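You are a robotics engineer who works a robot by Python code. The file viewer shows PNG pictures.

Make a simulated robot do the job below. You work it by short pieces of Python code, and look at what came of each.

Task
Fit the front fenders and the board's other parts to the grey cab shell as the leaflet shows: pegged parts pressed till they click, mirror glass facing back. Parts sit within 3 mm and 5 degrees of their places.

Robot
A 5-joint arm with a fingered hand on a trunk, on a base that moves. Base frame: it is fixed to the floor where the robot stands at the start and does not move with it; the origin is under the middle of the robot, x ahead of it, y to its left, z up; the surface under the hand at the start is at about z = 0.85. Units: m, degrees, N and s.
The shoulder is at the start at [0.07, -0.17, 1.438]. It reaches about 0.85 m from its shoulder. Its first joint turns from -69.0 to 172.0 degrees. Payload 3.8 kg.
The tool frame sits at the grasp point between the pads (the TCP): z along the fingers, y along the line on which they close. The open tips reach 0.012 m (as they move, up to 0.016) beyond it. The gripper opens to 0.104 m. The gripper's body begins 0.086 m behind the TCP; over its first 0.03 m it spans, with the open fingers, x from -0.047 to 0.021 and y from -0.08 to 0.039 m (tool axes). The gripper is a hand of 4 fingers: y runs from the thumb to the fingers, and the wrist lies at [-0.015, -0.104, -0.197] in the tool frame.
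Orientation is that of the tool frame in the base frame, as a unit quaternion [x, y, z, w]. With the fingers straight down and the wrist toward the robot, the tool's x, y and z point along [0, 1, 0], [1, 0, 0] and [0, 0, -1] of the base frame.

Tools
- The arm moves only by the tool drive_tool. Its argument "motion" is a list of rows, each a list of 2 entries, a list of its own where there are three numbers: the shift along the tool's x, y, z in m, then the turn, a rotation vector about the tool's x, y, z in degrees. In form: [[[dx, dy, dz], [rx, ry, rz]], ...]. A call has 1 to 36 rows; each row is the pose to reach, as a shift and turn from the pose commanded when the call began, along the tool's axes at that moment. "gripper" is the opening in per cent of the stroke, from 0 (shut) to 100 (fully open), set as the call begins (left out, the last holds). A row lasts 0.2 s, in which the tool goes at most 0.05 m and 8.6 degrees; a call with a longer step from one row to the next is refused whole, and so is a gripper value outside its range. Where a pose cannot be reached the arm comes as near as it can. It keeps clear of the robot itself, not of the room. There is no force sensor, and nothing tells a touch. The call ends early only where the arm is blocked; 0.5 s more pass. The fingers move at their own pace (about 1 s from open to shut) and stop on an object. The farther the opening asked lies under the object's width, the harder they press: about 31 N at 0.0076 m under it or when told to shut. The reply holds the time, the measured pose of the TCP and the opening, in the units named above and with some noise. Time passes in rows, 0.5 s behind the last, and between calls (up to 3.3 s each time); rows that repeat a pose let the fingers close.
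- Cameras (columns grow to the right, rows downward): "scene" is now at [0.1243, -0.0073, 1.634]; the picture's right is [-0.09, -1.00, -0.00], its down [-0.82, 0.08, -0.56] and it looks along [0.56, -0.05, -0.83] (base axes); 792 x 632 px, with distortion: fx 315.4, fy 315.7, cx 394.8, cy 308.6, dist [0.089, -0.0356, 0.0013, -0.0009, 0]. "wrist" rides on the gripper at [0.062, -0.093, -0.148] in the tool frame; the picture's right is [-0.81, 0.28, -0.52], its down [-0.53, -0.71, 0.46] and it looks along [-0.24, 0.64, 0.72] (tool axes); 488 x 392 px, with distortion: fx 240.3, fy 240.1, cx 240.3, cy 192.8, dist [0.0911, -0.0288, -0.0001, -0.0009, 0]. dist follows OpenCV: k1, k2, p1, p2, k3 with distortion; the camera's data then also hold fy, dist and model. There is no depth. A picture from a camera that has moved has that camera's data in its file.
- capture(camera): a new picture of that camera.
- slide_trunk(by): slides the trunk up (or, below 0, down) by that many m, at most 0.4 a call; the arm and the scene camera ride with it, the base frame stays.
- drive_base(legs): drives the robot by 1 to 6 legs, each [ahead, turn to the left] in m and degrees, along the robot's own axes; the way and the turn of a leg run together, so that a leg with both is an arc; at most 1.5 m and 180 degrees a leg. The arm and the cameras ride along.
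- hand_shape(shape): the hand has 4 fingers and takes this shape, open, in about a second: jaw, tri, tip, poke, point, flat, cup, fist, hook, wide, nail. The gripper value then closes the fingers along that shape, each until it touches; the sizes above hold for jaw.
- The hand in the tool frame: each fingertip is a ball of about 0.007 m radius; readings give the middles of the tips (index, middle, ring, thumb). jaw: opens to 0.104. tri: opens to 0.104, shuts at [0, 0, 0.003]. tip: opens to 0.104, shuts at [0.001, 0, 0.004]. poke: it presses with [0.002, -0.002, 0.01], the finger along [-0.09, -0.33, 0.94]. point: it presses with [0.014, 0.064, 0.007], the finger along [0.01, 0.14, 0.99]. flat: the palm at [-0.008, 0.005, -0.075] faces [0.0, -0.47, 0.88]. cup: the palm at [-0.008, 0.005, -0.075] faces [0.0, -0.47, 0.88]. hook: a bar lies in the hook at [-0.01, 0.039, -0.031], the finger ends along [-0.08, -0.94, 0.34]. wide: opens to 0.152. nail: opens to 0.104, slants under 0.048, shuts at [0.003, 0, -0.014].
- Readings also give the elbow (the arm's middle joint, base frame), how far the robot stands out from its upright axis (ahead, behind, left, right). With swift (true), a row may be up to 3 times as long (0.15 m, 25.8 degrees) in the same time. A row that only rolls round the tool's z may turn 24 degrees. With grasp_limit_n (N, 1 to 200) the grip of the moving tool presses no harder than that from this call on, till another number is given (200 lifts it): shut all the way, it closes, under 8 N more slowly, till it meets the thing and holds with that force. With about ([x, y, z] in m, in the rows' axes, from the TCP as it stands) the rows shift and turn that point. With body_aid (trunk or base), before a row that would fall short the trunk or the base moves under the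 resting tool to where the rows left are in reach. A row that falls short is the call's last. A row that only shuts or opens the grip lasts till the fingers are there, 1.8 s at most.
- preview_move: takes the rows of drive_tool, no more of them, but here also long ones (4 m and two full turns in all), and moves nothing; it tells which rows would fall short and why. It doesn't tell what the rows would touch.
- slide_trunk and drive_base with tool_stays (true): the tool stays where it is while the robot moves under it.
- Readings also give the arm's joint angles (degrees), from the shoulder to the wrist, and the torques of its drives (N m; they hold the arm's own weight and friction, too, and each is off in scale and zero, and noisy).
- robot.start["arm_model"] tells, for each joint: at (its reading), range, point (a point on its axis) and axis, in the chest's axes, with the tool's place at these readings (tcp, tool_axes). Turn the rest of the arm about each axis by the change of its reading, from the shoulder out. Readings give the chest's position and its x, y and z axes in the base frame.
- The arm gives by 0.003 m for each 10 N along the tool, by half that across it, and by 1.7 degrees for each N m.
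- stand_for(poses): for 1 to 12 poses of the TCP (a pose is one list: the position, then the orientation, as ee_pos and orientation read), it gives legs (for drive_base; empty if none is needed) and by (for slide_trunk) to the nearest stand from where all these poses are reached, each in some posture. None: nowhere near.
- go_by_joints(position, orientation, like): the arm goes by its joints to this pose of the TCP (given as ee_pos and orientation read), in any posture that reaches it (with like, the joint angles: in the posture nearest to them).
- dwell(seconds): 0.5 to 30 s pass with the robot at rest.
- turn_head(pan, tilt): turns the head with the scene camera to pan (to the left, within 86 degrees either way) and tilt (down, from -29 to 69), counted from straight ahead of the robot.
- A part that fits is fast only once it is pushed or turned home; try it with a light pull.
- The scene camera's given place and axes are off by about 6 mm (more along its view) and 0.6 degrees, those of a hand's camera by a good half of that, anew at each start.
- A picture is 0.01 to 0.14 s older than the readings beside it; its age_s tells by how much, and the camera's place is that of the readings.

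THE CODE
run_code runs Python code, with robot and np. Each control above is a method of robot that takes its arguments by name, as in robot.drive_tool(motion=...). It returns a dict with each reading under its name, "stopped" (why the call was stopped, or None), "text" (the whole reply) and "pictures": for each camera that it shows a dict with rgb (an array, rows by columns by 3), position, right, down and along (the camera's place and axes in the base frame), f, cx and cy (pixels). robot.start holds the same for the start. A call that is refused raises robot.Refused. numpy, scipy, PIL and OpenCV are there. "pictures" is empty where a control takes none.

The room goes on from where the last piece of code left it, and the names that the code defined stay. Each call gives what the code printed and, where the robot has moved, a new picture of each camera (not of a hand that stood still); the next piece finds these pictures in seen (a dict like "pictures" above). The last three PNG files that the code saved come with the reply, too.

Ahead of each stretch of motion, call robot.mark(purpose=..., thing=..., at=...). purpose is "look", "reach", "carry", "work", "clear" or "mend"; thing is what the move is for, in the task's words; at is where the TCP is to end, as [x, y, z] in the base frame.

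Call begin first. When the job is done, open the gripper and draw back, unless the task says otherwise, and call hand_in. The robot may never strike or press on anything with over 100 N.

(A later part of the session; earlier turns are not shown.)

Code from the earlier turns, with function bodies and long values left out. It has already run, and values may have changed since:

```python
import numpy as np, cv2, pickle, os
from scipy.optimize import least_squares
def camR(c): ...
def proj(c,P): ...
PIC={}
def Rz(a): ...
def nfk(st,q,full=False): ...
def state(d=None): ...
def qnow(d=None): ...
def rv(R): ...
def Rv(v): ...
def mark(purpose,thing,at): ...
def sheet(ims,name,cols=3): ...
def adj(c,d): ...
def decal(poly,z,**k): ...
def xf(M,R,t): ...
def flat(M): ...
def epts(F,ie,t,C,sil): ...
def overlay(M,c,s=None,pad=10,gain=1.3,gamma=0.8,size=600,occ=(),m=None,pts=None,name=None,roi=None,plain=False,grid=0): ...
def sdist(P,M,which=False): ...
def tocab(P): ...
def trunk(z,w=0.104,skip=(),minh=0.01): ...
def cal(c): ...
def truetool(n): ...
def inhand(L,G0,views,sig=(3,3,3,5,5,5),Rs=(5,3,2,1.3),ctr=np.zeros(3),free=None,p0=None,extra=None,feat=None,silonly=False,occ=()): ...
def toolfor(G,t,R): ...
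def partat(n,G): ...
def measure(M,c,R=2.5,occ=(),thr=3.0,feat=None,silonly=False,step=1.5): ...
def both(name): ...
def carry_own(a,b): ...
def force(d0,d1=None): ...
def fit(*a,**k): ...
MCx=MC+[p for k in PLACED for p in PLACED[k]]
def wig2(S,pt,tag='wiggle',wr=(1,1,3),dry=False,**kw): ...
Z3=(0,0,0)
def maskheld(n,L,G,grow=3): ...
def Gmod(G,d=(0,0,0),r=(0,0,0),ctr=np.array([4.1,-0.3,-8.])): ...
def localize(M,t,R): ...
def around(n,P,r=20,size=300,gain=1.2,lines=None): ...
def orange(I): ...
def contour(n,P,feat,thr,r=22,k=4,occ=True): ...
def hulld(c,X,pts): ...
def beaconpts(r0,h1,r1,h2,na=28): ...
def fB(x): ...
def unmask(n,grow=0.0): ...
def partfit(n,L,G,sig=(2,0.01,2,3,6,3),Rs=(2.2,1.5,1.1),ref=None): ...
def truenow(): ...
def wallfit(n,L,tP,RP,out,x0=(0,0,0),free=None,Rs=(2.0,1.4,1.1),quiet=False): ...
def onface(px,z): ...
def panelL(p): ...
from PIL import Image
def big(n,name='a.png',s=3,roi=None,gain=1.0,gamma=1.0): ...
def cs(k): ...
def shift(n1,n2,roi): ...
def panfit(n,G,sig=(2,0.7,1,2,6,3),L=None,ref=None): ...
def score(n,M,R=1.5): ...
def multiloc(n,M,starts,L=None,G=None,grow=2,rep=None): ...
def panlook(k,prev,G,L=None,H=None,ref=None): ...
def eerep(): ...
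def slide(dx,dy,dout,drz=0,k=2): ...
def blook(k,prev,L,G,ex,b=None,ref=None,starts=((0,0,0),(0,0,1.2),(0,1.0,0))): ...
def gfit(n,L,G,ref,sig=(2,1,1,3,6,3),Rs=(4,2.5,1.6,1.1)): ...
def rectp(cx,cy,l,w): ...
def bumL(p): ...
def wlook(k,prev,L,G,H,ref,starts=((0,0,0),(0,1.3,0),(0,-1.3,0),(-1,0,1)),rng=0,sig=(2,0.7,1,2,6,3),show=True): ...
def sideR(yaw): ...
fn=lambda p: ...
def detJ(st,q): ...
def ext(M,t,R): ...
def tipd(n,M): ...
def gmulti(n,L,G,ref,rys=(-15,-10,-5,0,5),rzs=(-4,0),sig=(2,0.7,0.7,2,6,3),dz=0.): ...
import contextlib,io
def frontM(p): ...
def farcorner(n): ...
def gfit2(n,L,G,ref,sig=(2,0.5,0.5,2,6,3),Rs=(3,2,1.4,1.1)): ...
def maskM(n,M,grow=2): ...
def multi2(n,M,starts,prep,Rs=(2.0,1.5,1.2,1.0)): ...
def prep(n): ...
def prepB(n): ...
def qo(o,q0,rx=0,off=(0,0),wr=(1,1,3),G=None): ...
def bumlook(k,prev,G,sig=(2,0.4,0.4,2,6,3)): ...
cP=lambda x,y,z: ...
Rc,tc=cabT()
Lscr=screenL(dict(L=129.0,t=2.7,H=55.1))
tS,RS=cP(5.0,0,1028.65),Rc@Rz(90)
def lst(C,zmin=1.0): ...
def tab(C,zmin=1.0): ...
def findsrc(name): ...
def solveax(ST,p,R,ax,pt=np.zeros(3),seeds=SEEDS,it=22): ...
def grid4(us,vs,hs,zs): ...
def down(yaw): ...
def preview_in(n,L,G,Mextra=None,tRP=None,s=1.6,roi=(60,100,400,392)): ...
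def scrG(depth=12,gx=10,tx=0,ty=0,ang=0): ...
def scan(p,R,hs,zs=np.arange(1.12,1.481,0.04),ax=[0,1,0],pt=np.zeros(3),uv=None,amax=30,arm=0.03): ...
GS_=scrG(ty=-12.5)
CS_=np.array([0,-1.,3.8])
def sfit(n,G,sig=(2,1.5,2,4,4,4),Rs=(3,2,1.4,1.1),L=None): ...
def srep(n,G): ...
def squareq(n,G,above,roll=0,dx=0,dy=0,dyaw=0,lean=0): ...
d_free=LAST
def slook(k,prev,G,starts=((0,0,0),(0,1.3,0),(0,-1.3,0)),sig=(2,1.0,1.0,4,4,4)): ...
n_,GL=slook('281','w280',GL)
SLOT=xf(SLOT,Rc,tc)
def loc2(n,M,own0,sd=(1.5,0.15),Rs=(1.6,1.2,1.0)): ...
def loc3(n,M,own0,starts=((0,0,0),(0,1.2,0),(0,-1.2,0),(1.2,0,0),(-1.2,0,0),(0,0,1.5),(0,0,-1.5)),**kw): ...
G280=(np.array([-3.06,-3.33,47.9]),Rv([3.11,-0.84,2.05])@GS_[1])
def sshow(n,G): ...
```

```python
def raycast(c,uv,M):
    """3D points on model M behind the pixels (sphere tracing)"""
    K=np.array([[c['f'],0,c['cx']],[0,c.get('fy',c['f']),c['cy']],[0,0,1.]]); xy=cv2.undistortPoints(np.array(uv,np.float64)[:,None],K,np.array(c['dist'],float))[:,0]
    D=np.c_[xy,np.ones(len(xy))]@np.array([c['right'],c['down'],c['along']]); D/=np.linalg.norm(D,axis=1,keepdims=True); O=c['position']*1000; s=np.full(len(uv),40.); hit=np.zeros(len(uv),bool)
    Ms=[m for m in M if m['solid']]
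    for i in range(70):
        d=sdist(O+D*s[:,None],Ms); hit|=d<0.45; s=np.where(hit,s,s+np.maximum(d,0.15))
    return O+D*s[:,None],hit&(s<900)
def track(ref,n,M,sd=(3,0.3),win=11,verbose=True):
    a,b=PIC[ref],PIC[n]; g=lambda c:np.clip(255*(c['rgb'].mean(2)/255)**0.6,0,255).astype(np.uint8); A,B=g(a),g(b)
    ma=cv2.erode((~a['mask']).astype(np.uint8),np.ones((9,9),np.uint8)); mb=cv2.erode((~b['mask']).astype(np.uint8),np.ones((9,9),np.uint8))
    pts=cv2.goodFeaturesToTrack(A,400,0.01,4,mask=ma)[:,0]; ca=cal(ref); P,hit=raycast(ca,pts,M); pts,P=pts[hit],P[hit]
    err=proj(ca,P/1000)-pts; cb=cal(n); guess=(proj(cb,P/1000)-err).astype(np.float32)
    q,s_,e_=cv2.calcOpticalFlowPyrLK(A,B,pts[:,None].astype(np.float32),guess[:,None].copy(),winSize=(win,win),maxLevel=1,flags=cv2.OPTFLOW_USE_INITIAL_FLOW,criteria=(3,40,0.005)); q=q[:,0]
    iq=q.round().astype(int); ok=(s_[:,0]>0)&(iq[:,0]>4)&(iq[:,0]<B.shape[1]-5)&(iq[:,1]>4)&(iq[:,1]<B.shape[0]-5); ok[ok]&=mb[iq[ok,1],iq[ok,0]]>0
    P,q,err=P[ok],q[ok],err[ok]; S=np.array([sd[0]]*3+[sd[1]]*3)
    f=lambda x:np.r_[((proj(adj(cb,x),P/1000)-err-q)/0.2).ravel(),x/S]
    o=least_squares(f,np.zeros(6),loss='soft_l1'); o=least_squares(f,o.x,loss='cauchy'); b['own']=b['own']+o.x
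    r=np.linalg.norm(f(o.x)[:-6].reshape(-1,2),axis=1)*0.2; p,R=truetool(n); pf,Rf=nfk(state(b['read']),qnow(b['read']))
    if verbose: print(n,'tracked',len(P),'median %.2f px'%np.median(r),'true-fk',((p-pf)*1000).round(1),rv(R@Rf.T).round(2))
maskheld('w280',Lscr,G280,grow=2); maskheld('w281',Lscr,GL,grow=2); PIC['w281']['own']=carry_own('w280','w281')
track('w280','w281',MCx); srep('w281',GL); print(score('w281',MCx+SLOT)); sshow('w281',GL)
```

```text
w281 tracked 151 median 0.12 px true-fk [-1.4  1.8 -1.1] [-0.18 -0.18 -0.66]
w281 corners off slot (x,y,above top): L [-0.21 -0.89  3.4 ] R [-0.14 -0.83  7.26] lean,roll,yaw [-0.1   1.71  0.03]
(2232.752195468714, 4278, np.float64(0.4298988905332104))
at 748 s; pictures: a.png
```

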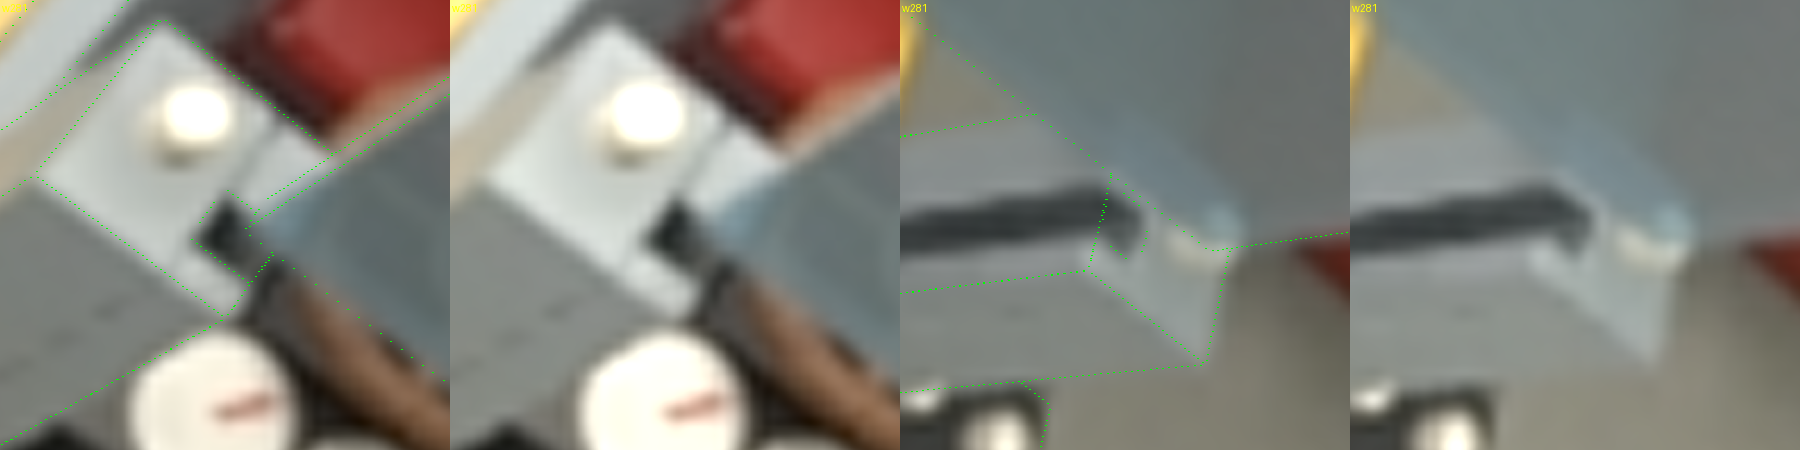

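```python
r=trunk(state()[3]-0.0057,w=0.004,skip=('cab',)); print(force(d_free))
def slook(k,prev,G,sig=(2,0.6,0.6,4,4,4)):
    both(k); n='w'+k; PIC[n]['own']=carry_own(prev,n); G3=sfit(n,G,sig=sig); maskheld(prev,Lscr,G,grow=2); maskheld(n,Lscr,G3,grow=2); track(prev,n,MCx); srep(n,G3); sshow(n,G3); return n,G3
n_,GL=slook('282','w281',GL)
```

```text
trunk None [  0.0236   0.0177 -12.6494   1.4431]
[0.7 0.4 0.2]
tx=-0.01(0.06) ty=-0.16(0.20) tz=-0.20(0.29) rx=0.15(0.12) ry=1.47(0.12) rz=-0.33(0.08)
   w282:n372/0.20
[-2.   -3.51 47.97] [3.36 0.58 1.71] [[21.3, -5.2, 40.0], [12.9, 7.0, 42.7]]
w282 tracked 140 median 0.19 px true-fk [-1.3  2.9 -1.9] [-0.09 -0.17 -0.71]
w282 corners off slot (x,y,above top): L [-1.    0.16 -0.43] R [-0.19  0.16  0.24] lean,roll,yaw [0.27 0.3  0.36]
at 749 s; pictures: scene, wrist, a.png
```

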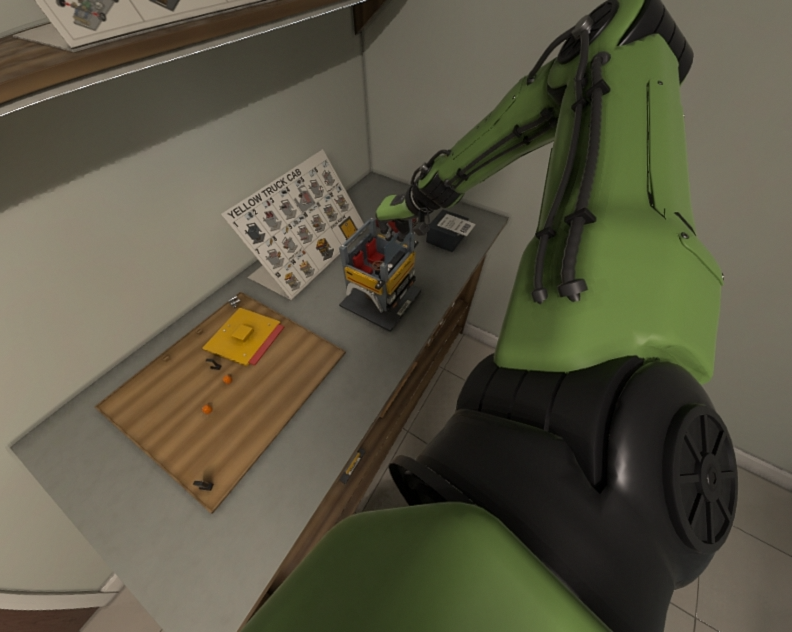

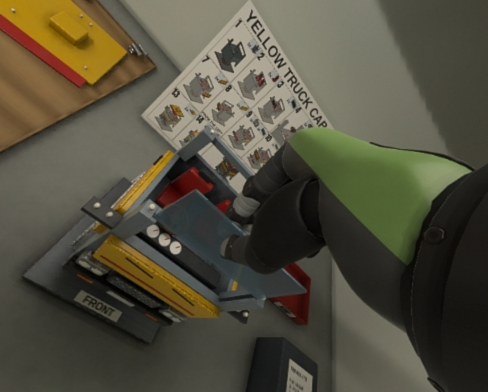

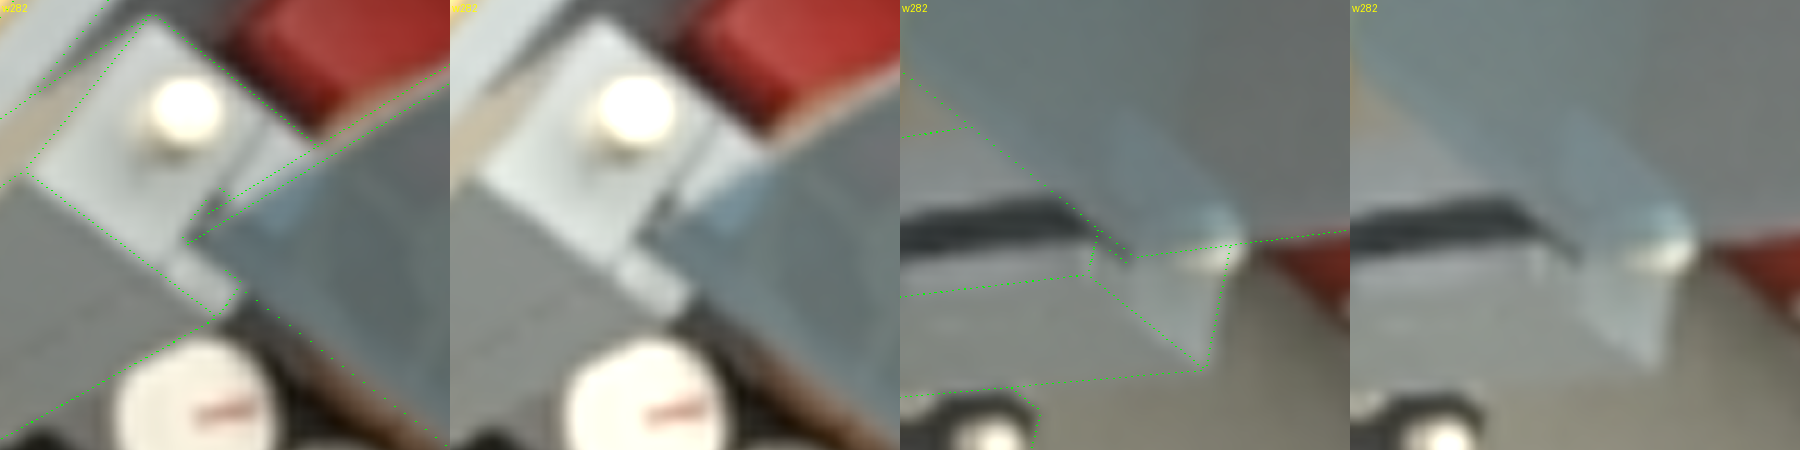

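```python
r=wig2([(np.array([0.95,0,0.2]),np.array([0,0,-0.3]))],GL[0]/1000,tag='shift back'); print(force(d_free))
n_,GL=slook('283','w282',GL)
```

```text
planned turn [-0.03  0.06 -0.32] shift [0.9 0.  0.2]
shift back went [0.8 0.4 0.2] [-0.05  0.06 -0.06] w 0.0 None
[ 2.5 -0.2 -2. ]
tx=0.05(0.06) ty=-0.10(0.19) tz=-0.11(0.28) rx=0.06(0.11) ry=-0.21(0.12) rz=-0.30(0.08)
   w283:n375/0.18
[-2.12 -3.65 47.85] [3.41 0.36 1.42] [[21.2, -5.4, 39.9], [12.9, 6.9, 42.6]]
w283 tracked 149 median 0.13 px true-fk [-1.5  2.8 -1.8] [-0.08 -0.16 -0.69]
w283 corners off slot (x,y,above top): L [-0.86  0.29 -0.33] R [0.46 0.3  0.94] lean,roll,yaw [0.46 0.57 0.59]
at 749 s; pictures: scene, wrist, a.png
```

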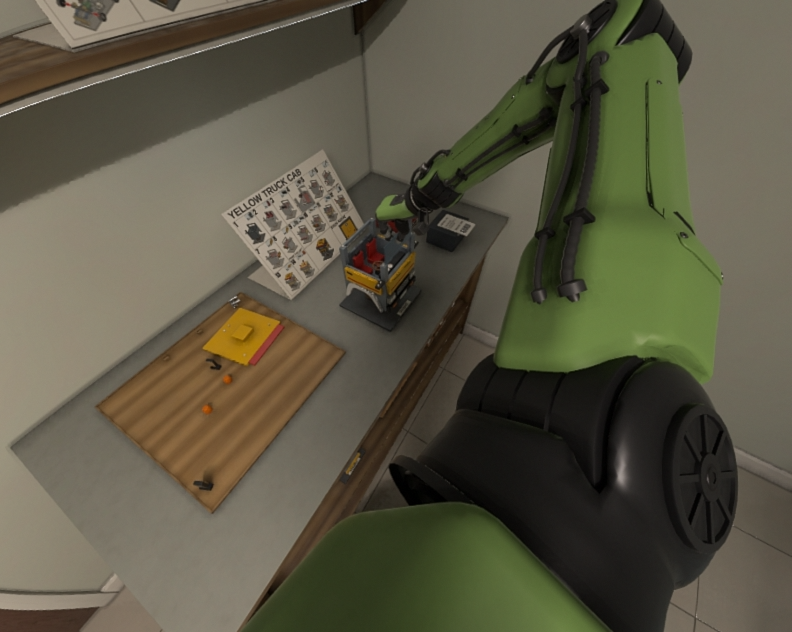

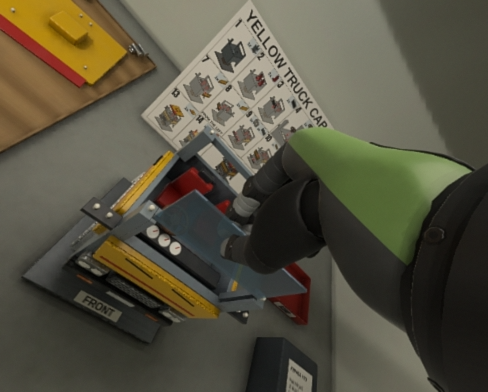

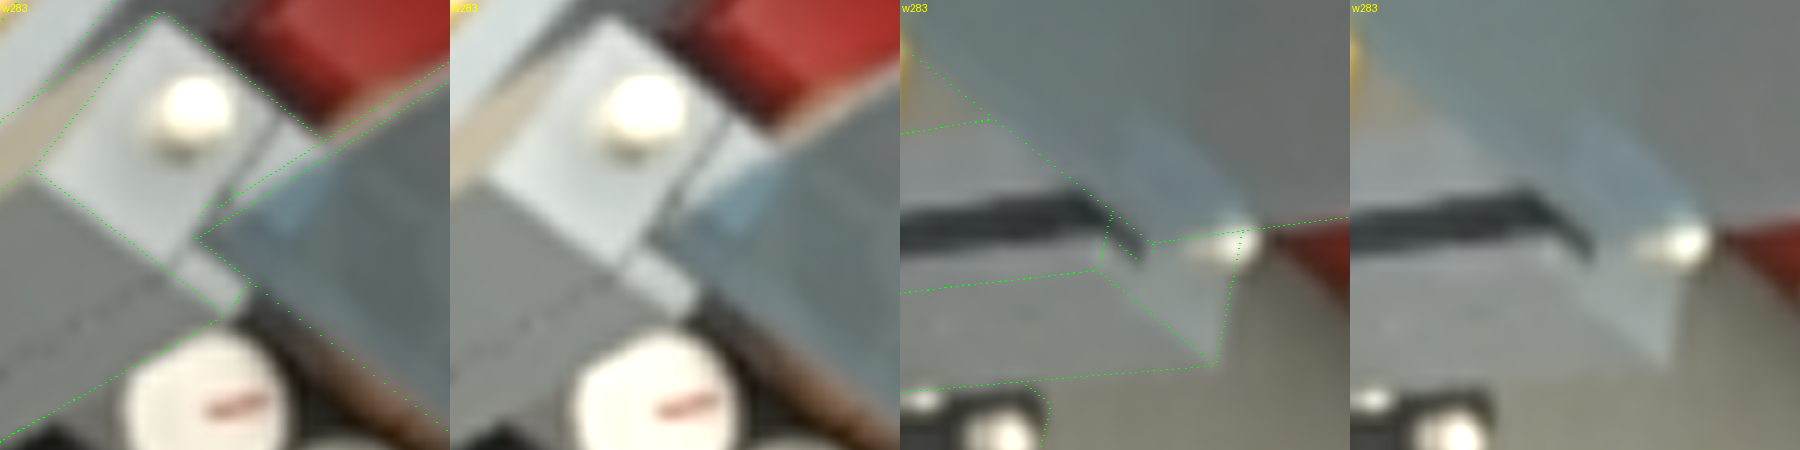

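```python
r=wig2([(np.array([0.15,-0.3,1.2]),np.array([0,0,-0.2]))],GL[0]/1000,tag='ease up'); print(force(d_free))
n_,GL=slook('284','w283',GL)
```

```text
planned turn [ 0.21 -0.34 -0.1 ] shift [ 0.2 -0.3  1.2]
ease up went [1.3 0.3 2.2] [ 0.26 -0.37 -0.11] w 0.0 None
[-2.1  0.7  1.8]
tx=0.22(0.05) ty=0.23(0.19) tz=0.35(0.28) rx=-0.15(0.12) ry=0.13(0.12) rz=-0.18(0.08)
   w284:n369/0.18
[-1.82 -3.3  48.21] [3.27 0.48 1.24] [[21.9, -5.4, 40.4], [12.8, 7.1, 43.0]]
w284 tracked 147 median 0.18 px true-fk [-1.5  2.9 -2.1] [-0.14 -0.09 -0.65]
w284 corners off slot (x,y,above top): L [0.67 0.92 1.51] R [2.33 0.93 2.09] lean,roll,yaw [0.07 0.26 0.74]
at 750 s; pictures: scene, wrist, a.png
```

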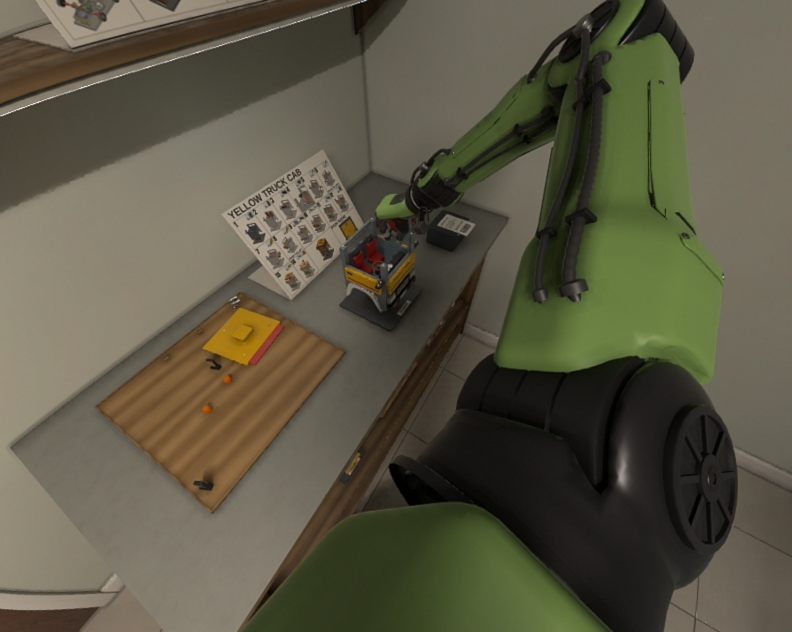

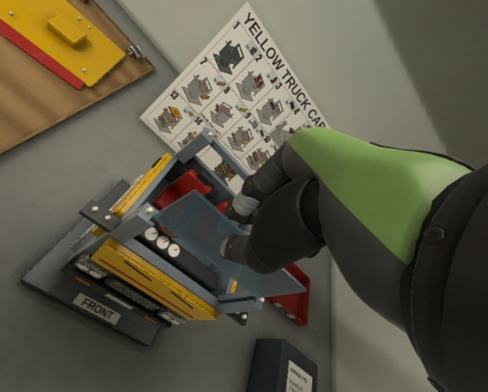

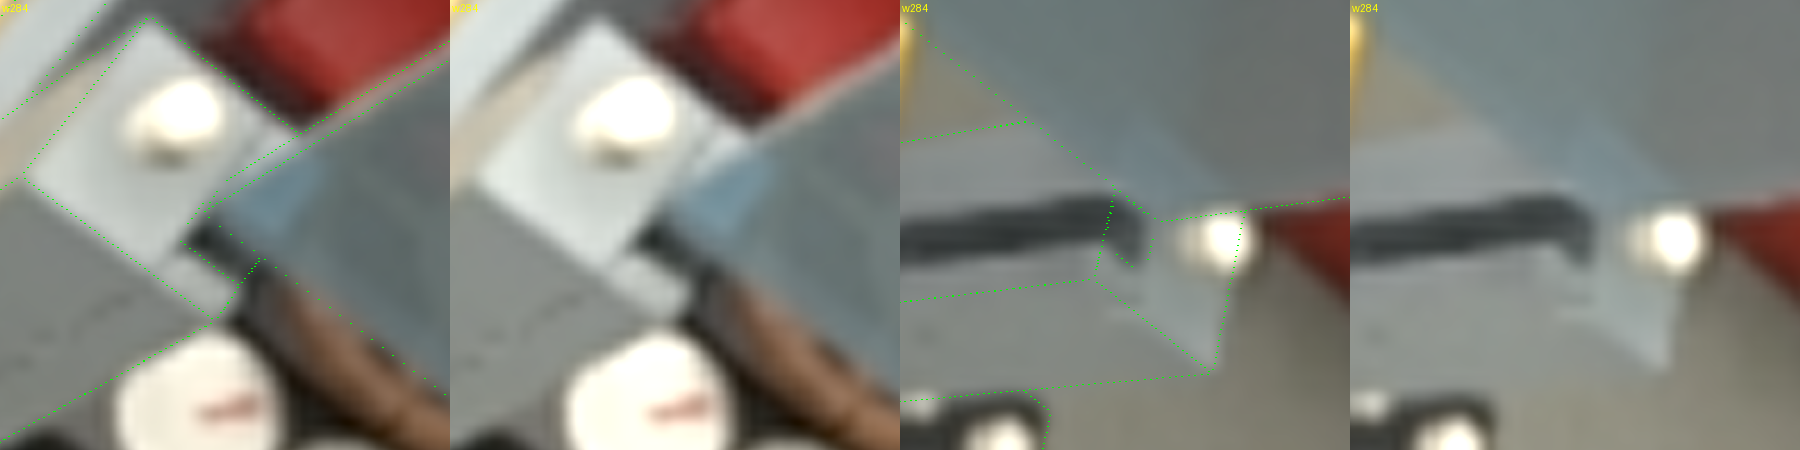

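```python
yw=np.array([0,0,-0.74])
S=[(np.array([0,-1.2,-1.0]),yw),(np.array([0,-1.2,-2.8]),yw),(np.array([-0.8,-1.2,-3.4]),yw),(np.array([-1.6,-1.2,-3.8]),yw)]
r=wig2(S,GL[0]/1000,tag='feel for slots'); print(force(d_free))
n_,GL=slook('285','w284',GL)
```

```text
planned turn [-0.25  0.44 -0.87] shift [-1.6 -1.2 -3.8]
feel for slots went [-2.1 -2.  -2.6] [-0.3   0.48 -0.87] w 0.0 None
[ 1.4  0.4 -3.6]
tx=0.62(0.07) ty=-0.94(0.24) tz=-0.78(0.35) rx=1.18(0.15) ry=1.58(0.13) rz=-1.37(0.09)
   w285:n355/0.33
[-0.04 -5.12 47.41] [ 4.47  2.01 -0.17] [[20.9, -6.7, 39.8], [12.1, 6.1, 42.3]]
w285 tracked 144 median 0.18 px true-fk [-1.4  3.1 -2.1] [-0.09 -0.17 -0.61]
w285 corners off slot (x,y,above top): L [-3.46  1.05  0.52] R [-1.15  1.09 -1.74] lean,roll,yaw [ 1.99 -0.98  1.04]
at 751 s; pictures: scene, wrist, a.png
```

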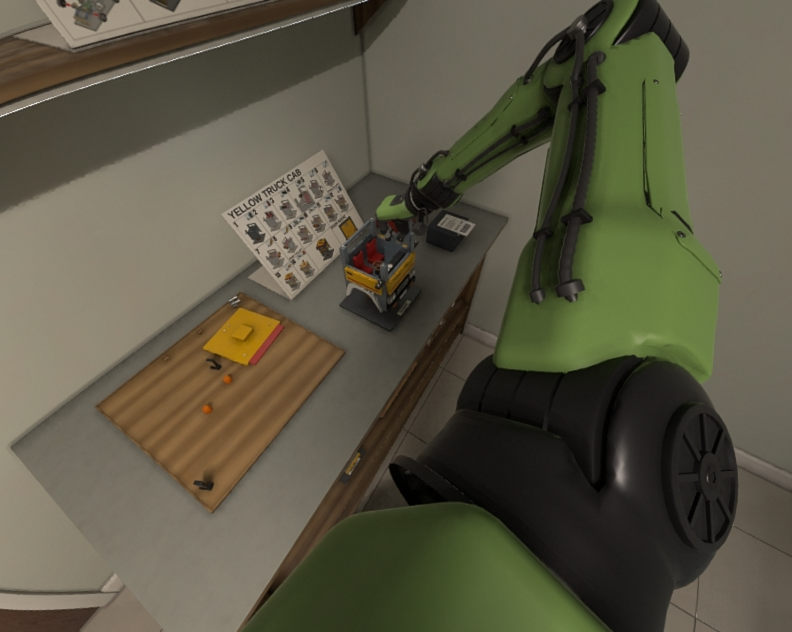

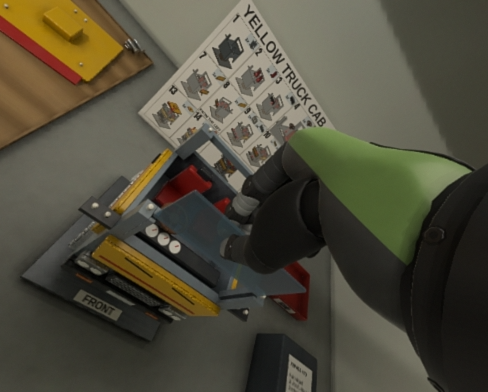

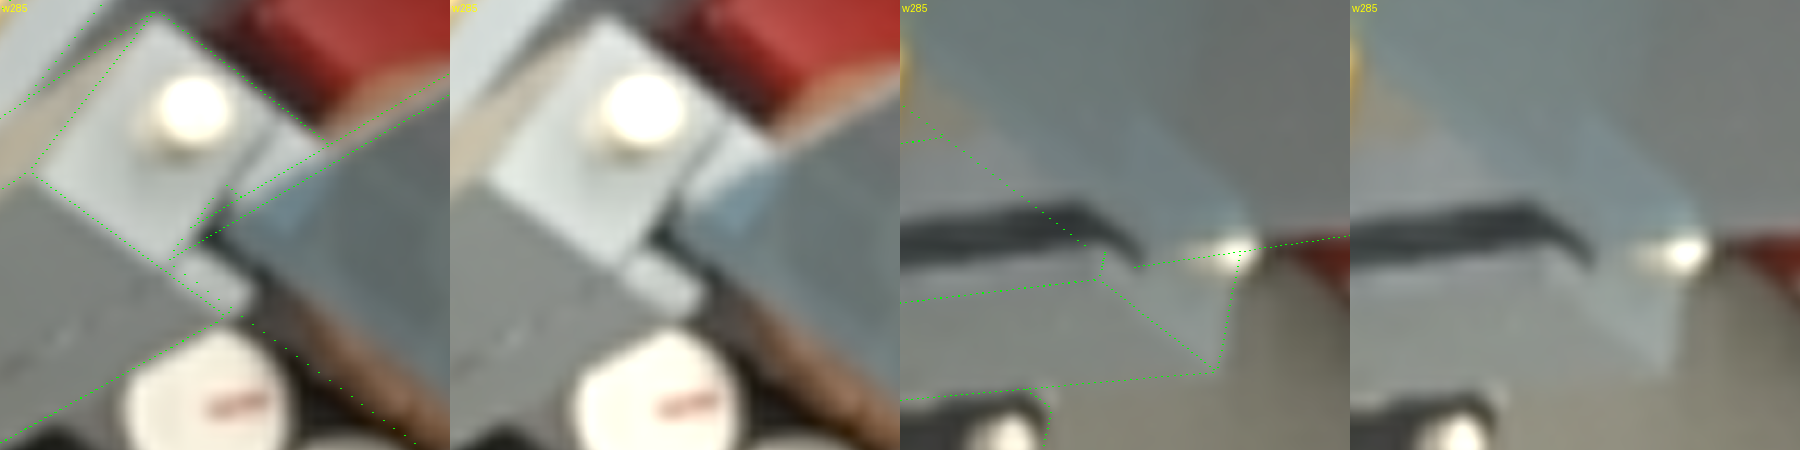

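```python
def blue(I): 
    s=I.sum(2,keepdims=True)+60; return (I[...,2:3]-I[...,0:1])/s*500
def smulti(n,G,starts=((0,0,0),(-2,0,0),(-2,0,1.5),(-2,-1.5,0),(-3.5,0,1),(0,-1.5,1.5),(-1,1.5,0),(1.5,0,0)),feat=None,sig=(1.5,0.5,0.5,4,4,4)):
    unmask(n,-1); res=[]
    for r_ in starts:
        G_=Gmod(G,(0,0,0),r_,ctr=CS_)
        with contextlib.redirect_stdout(io.StringIO()): G3=inhand(Lscr,G_,[n],sig=sig,Rs=(2,1.4,1.1),ctr=CS_,feat=feat)
        M=xf(Lscr,*partat(n,G3)[::-1]); cc=cal(n); m=measure(M,cc,1.5,(),2.0,blue,False,1.0); e=((proj(cc,epts(flat(M),m['ie'],m['t'],cc['position']*1000,m['sil'])/1000)-m['pt'])*m['n']).sum(1)
        res.append((float(np.sum(m['w']**2*np.exp(-e*e/(2*0.4**2)))),score(n,M)[0],G3))
    res.sort(key=lambda x:-(x[0]+x[1]))
    for s,s2,G3 in res[:3]: print('score %.0f %.0f'%(s,s2),G3[0].round(2),rv(G3[1]@GS_[1].T).round(2)); srep(n,G3)
    return res[0][2]
G284=(np.array([-1.95,-3.5,47.8]),Rv([3.27,0.48,1.24])@GS_[1])
GL=smulti('w285',G284); Gb=smulti('w285',G284,feat=blue)
t,R=partat('w285',GL); im1=overlay(xf(Lscr,R,t),'w285',size=900,gain=1.7,roi=(140,175,320,315))
b=np.clip(blue(PIC['w285']['rgb'])[175:315,140:320,0]*2.5+80,0,255).astype(np.uint8)
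sheet([im1,Image.fromarray(b).resize((900,700),Image.LANCZOS).convert('RGB')],'/workdir/b.png',2); sshow('w285',GL)
```

```text
score 96 229 [-1.5  -1.85 47.74] [1.14 0.94 1.49]
w285 corners off slot (x,y,above top): L [ 0.84 -0.32 -0.45] R [ 1.18 -0.32 -0.44] lean,roll,yaw [-1.65  0.    0.15]
score 94 228 [-1.49 -1.85 47.74] [1.14 0.95 1.49]
w285 corners off slot (x,y,above top): L [ 0.84 -0.32 -0.46] R [ 1.18 -0.32 -0.45] lean,roll,yaw [-1.65  0.    0.15]
score 94 228 [-1.53 -1.83 47.79] [1.15 0.92 1.51]
w285 corners off slot (x,y,above top): L [ 0.89 -0.36 -0.52] R [ 1.19 -0.36 -0.46] lean,roll,yaw [-1.64  0.02  0.13]
score 129 156 [-1.91 -1.62 47.6 ] [1.31 0.78 1.51]
w285 corners off slot (x,y,above top): L [ 1.15 -0.69 -0.4 ] R [ 1.35 -0.69 -0.02] lean,roll,yaw [-1.49  0.16  0.09]
score 129 153 [-1.92 -1.64 47.56] [1.32 0.77 1.5 ]
w285 corners off slot (x,y,above top): L [ 1.12 -0.68 -0.37] R [ 1.33 -0.68  0.04] lean,roll,yaw [-1.48  0.18  0.1 ]
score 129 152 [-1.93 -1.63 47.56] [1.32 0.76 1.51]
w285 corners off slot (x,y,above top): L [ 1.13 -0.7  -0.37] R [ 1.33 -0.7   0.04] lean,roll,yaw [-1.48  0.18  0.09]
at 751 s; pictures: b.png, a.png
```

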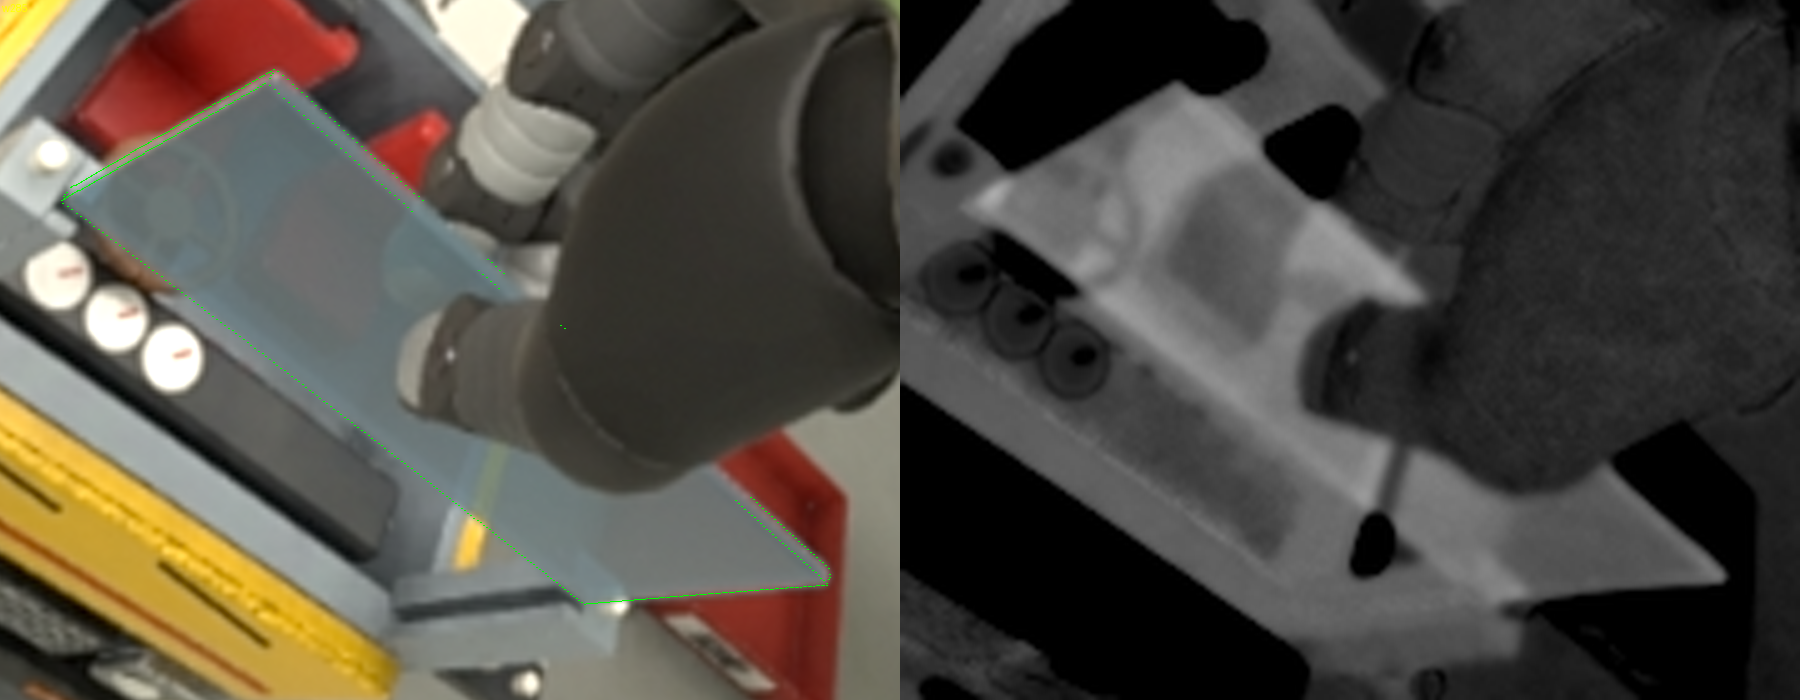

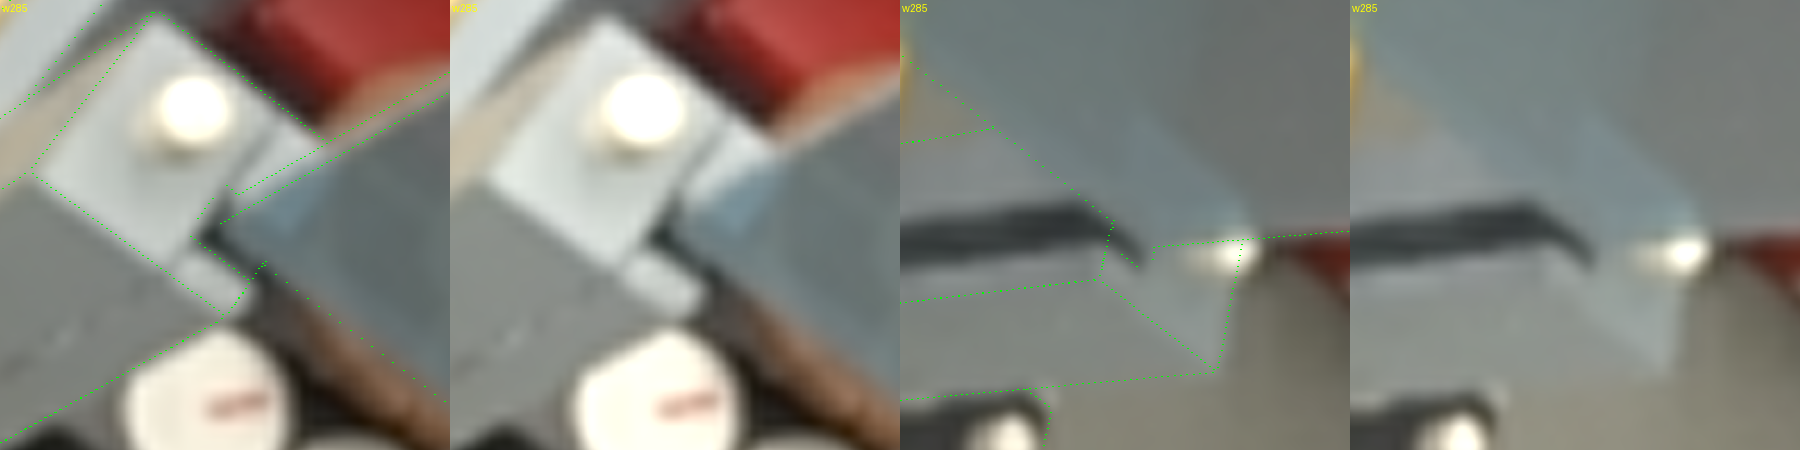

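```python
prev=None
for n in ('w280','w281','w282','w283','w284','w285'):
    p,R=truetool(n); P=tocab(p*1000+R@np.array([-1.9,-3.4,47.8])); a=rv(Rc.T@R@GS_[1]@Rz(-90)); 
    print(n,PIC[n]['read']['tag'],P.round(2),a.round(2),qnow(PIC[n]['read']),'' if prev is None else (P-prev).round(2),PIC[n]['read']['fingertips'][0],PIC[n]['read']['fingertips'][3]); prev=P
```

```text
w280 trunk [   5.1     0.02 1090.78] [-0.94 -2.58  2.78] [-48.9 118.4  89.1   0.3  98.5]  [0.0078, 0.0045, 0.0041] [-0.0006, -0.0079, 0.0026]
w281 shift [   4.62    0.39 1090.04] [-0.83 -2.72  2.8 ] [-48.8 118.1  89.4   0.2  98.3] [-0.48  0.38 -0.74] [0.0078, 0.0045, 0.0041] [-0.0006, -0.0079, 0.0026]
w282 trunk [   4.51    0.3  1084.75] [-0.86 -2.63  2.77] [-48.9 118.3  89.3   0.2  98.4] [-0.11 -0.09 -5.29] [0.0078, 0.0045, 0.0041] [-0.0006, -0.0079, 0.0026]
w283 shift back [   5.04    0.54 1085.02] [-0.9  -2.55  2.73] [-49.  118.5  89.3   0.1  98.6] [0.53 0.23 0.26] [0.0078, 0.0045, 0.0041] [-0.0006, -0.0079, 0.0026]
w284 ease up [   6.38    0.94 1086.91] [-0.72 -2.85  2.66] [-48.6 118.3  89.3   0.3  98.7] [1.34 0.4  1.9 ] [0.0086, 0.0048, 0.0038] [-0.0006, -0.0079, 0.0026]
w285 feel for slots [   4.48   -0.78 1084.22] [-0.97 -2.44  1.84] [-49.5 118.9  89.1  -0.5  99.7] [-1.9  -1.71 -2.7 ] [0.0086, 0.0048, 0.0038] [-0.0006, -0.0079, 0.0026]
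at 751 s; pictures: none, as the robot has not moved
```

```python
print(state(), qnow())
for nme in ['slook','srep','squareq','smulti','sfit','trunk','sshow']:
    try:
        findsrc(nme)
    except Exception as e: print(nme,e)
```

```text
[  0.0232   0.0182 -12.6494   1.444 ] [-49.5 118.9  89.1  -0.5  99.7]
at 751 s; pictures: none, as the robot has not moved
```

```python
for nme in ['slook','srep','squareq','smulti','sfit','trunk','sshow']:
    try:
        s=findsrc(nme); print(s if s else '')
    except Exception as e: print(nme,e)
```

```text
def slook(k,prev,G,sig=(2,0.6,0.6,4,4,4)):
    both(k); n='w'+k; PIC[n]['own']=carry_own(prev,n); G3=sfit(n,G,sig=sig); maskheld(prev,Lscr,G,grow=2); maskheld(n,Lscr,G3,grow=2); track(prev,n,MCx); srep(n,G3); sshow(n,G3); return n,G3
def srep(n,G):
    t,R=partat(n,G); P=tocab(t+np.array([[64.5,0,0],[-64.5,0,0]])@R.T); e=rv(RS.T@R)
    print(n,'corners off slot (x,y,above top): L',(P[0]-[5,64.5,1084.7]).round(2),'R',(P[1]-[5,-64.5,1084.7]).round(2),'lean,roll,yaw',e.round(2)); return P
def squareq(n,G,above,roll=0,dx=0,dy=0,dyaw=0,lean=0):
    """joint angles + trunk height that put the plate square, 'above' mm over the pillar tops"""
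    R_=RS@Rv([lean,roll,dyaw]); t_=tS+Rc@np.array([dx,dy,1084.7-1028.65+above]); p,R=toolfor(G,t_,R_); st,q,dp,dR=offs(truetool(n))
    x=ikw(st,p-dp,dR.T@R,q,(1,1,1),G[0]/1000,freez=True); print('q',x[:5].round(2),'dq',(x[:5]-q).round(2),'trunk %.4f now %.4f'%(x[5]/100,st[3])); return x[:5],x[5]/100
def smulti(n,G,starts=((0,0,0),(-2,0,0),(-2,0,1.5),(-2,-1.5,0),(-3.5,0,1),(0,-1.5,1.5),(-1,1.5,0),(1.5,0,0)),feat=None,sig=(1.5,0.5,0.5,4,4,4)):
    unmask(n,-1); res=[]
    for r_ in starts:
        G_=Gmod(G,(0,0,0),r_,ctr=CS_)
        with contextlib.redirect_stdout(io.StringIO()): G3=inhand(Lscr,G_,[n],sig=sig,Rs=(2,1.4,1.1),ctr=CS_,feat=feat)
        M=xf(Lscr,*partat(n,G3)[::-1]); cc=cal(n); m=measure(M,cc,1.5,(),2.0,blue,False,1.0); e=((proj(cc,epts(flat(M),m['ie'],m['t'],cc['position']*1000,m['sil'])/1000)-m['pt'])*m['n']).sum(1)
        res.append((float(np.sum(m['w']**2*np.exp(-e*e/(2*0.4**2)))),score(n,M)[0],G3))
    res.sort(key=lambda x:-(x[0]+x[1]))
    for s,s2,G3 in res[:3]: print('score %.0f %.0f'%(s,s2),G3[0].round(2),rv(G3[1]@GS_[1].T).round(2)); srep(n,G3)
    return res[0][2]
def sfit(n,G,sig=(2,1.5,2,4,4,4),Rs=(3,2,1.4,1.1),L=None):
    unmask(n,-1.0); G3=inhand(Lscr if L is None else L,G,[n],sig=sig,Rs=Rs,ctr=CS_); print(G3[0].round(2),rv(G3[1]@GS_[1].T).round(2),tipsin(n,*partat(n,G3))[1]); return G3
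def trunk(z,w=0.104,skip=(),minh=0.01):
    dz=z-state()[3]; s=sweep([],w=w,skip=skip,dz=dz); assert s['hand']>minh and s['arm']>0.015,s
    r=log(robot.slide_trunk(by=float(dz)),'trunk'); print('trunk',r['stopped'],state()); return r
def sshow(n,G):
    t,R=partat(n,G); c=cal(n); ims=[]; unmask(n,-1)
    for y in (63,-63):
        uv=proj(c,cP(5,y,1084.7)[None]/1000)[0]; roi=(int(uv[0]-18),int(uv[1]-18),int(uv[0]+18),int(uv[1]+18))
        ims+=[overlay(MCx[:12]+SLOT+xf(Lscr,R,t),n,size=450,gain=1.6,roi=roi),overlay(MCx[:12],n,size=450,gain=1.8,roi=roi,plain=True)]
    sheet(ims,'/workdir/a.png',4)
at 751 s; pictures: none, as the robot has not moved
```

```python
print(state()); r=trunk(state()[3]+0.0020,w=0.01,skip=('cab','parts'),minh=-1)
print(r['text'][:400])
n,G286=slook('286','w285',GL,sig=(2,1.5,1.5,4,4,4))
G286=smulti(n,G286)
sshow(n,G286)
```

```text
[  0.0232   0.0182 -12.6494   1.444 ]
trunk None [  0.0248   0.0175 -12.6494   1.4448]
t: 751.4
ee_pos: [0.5829, -0.4251, 1.1331]
orientation: [0.575, 0.81, -0.051, 0.106]
gripper_width: 0.0
shape: tri
fingertips: [[0.0086, 0.0048, 0.0038], [-0.0082, 0.005, 0.0041], [-0.0256, -0.0034, -0.0663], [-0.0006, -0.0079, 0.0026]]
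joint angles: [-49.4, 118.7, 0.0, 89.4, 0.0, -0.6, 99.5]
joint torques: [11.88, 5.48, -0.75, -2.85, 0.08, -0.12, 0.15]
elbow: [0.27, -0.4226, 1.5291]
trunk travel 
tx=0.17(0.06) ty=-0.29(0.23) tz=-0.17(0.34) rx=1.61(0.13) ry=-0.02(0.13) rz=-0.52(0.09)
   w286:n364/0.17
[-1.36 -3.37 47.52] [2.75 0.89 0.99] [[21.5, -6.0, 39.7], [12.5, 6.6, 42.4]]
w286 tracked 145 median 0.10 px true-fk [-2.6  2.9 -1.7] [-0.08 -0.14 -0.66]
w286 corners off slot (x,y,above top): L [-1.31  0.58  0.14] R [-0.54  0.59  0.03] lean,roll,yaw [ 0.03 -0.05  0.34]
score 104 236 [-1.35 -3.35 47.52] [2.74 0.9  0.99]
w286 corners off slot (x,y,above top): L [-1.3   0.59  0.15] R [-0.53  0.59  0.03] lean,roll,yaw [ 0.02 -0.06  0.34]
score 102 238 [-1.35 -3.36 47.52] [2.75 0.9  0.98]
w286 corners off slot (x,y,above top): L [-1.31  0.59  0.15] R [-0.53  0.59  0.02] lean,roll,yaw [ 0.03 -0.06  0.35]
score 103 236 [-1.33 -3.35 47.49] [2.72 0.91 0.97]
w286 corners off slot (x,y,above top): L [-1.32  0.62  0.19] R [-0.49  0.62  0.04] lean,roll,yaw [-0.   -0.07  0.37]
at 751 s; pictures: scene, wrist, a.png
```

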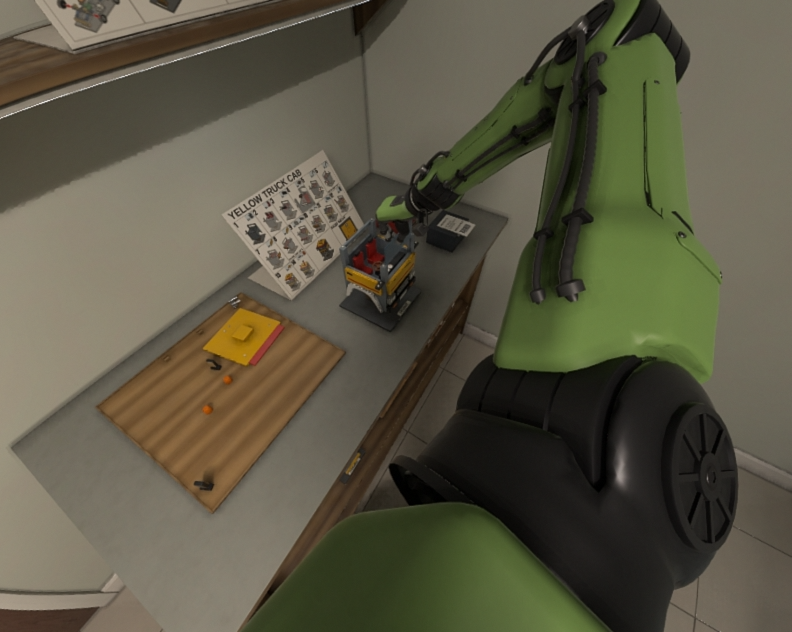

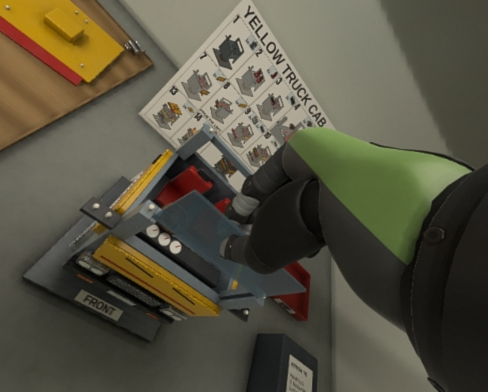

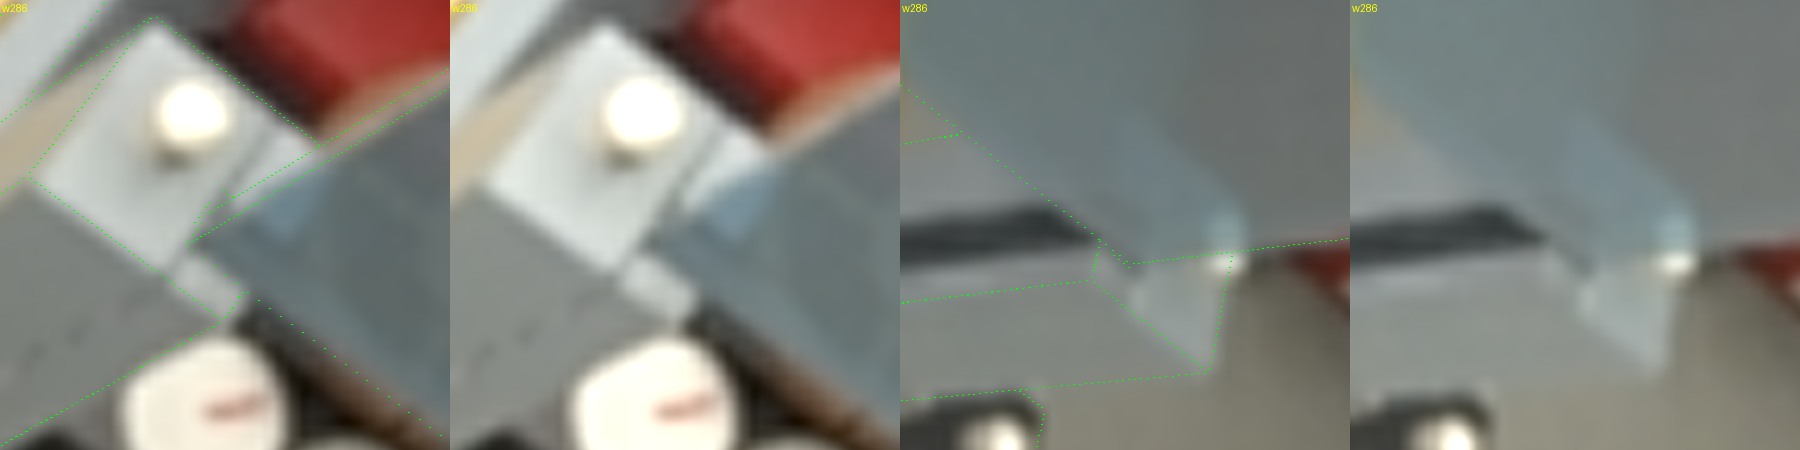

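```python
for nme in ['wig2','rows_q','run_rows','move_q','ikw','offs','truetool']:
    s=findsrc(nme); print(s if s else '')
q_,z_=squareq('w286',G286,0.8)
```

```text
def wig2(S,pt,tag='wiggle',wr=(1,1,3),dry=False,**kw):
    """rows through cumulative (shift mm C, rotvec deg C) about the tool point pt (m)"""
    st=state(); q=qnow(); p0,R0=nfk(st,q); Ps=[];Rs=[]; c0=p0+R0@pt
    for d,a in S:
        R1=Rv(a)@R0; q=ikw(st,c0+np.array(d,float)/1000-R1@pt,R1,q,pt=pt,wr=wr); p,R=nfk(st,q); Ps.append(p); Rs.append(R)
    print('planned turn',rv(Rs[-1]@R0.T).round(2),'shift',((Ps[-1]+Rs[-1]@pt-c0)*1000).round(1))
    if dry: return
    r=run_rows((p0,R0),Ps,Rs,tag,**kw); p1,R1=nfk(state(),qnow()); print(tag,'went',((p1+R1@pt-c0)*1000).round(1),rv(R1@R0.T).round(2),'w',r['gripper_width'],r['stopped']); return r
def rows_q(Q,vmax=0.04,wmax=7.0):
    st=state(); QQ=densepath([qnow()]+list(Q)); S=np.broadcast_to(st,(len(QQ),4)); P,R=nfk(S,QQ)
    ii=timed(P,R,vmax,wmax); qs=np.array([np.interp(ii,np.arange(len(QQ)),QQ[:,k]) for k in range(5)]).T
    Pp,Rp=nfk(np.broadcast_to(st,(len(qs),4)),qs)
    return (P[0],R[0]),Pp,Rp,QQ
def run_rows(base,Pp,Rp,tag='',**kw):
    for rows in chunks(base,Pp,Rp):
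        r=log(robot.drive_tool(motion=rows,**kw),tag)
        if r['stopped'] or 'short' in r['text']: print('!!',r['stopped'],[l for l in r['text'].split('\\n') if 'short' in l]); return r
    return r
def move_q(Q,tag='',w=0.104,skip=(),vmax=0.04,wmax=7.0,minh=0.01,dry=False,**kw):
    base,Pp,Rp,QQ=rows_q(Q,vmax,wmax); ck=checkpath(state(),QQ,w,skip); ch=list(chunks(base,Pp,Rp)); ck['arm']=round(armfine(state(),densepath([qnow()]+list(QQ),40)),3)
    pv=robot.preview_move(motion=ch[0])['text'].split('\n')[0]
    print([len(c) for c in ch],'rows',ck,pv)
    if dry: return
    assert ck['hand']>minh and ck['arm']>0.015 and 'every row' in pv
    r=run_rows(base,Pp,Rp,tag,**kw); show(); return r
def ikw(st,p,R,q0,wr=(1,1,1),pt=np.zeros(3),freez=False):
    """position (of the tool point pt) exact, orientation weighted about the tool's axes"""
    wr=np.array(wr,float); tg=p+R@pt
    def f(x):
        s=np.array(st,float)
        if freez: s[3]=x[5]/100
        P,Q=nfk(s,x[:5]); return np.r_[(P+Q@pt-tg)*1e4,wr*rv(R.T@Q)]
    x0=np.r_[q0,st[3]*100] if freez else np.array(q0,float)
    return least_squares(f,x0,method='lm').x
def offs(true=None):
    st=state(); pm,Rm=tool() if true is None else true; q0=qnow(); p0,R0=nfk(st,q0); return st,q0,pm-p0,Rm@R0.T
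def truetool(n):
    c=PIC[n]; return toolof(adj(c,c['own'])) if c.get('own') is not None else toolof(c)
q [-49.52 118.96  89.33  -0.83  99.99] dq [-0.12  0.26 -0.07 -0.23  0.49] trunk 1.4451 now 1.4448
at 751 s; pictures: none, as the robot has not moved
```

```python
r=wig2([((0.9,-0.5,0.4),(0,0,-0.3))],G286[0]/1000,'align screen',wr=(1,1,3))
n,G287=slook('287','w286',G286,sig=(0.5,0.5,0.5,2,2,2))
```

```text
planned turn [-0.01  0.03 -0.31] shift [ 0.9 -0.5  0.4]
align screen went [ 1.  -0.8  0.2] [ 0.06 -0.02 -0.6 ] w 0.0 None
tx=-0.03(0.06) ty=0.08(0.18) tz=0.16(0.27) rx=0.00(0.11) ry=-0.12(0.12) rz=0.04(0.08)
   w287:n360/0.16
[-1.47 -3.27 47.68] [2.75 0.78 1.03] [[21.6, -5.9, 39.8], [12.6, 6.7, 42.6]]
w287 tracked 147 median 0.20 px true-fk [-2.3  3.2 -1.4] [-0.14 -0.11 -0.57]
w287 corners off slot (x,y,above top): L [ 0.79 -0.16  0.39] R [ 0.31 -0.16  0.52] lean,roll,yaw [ 0.02  0.05 -0.21]
at 752 s; pictures: scene, wrist, a.png
```

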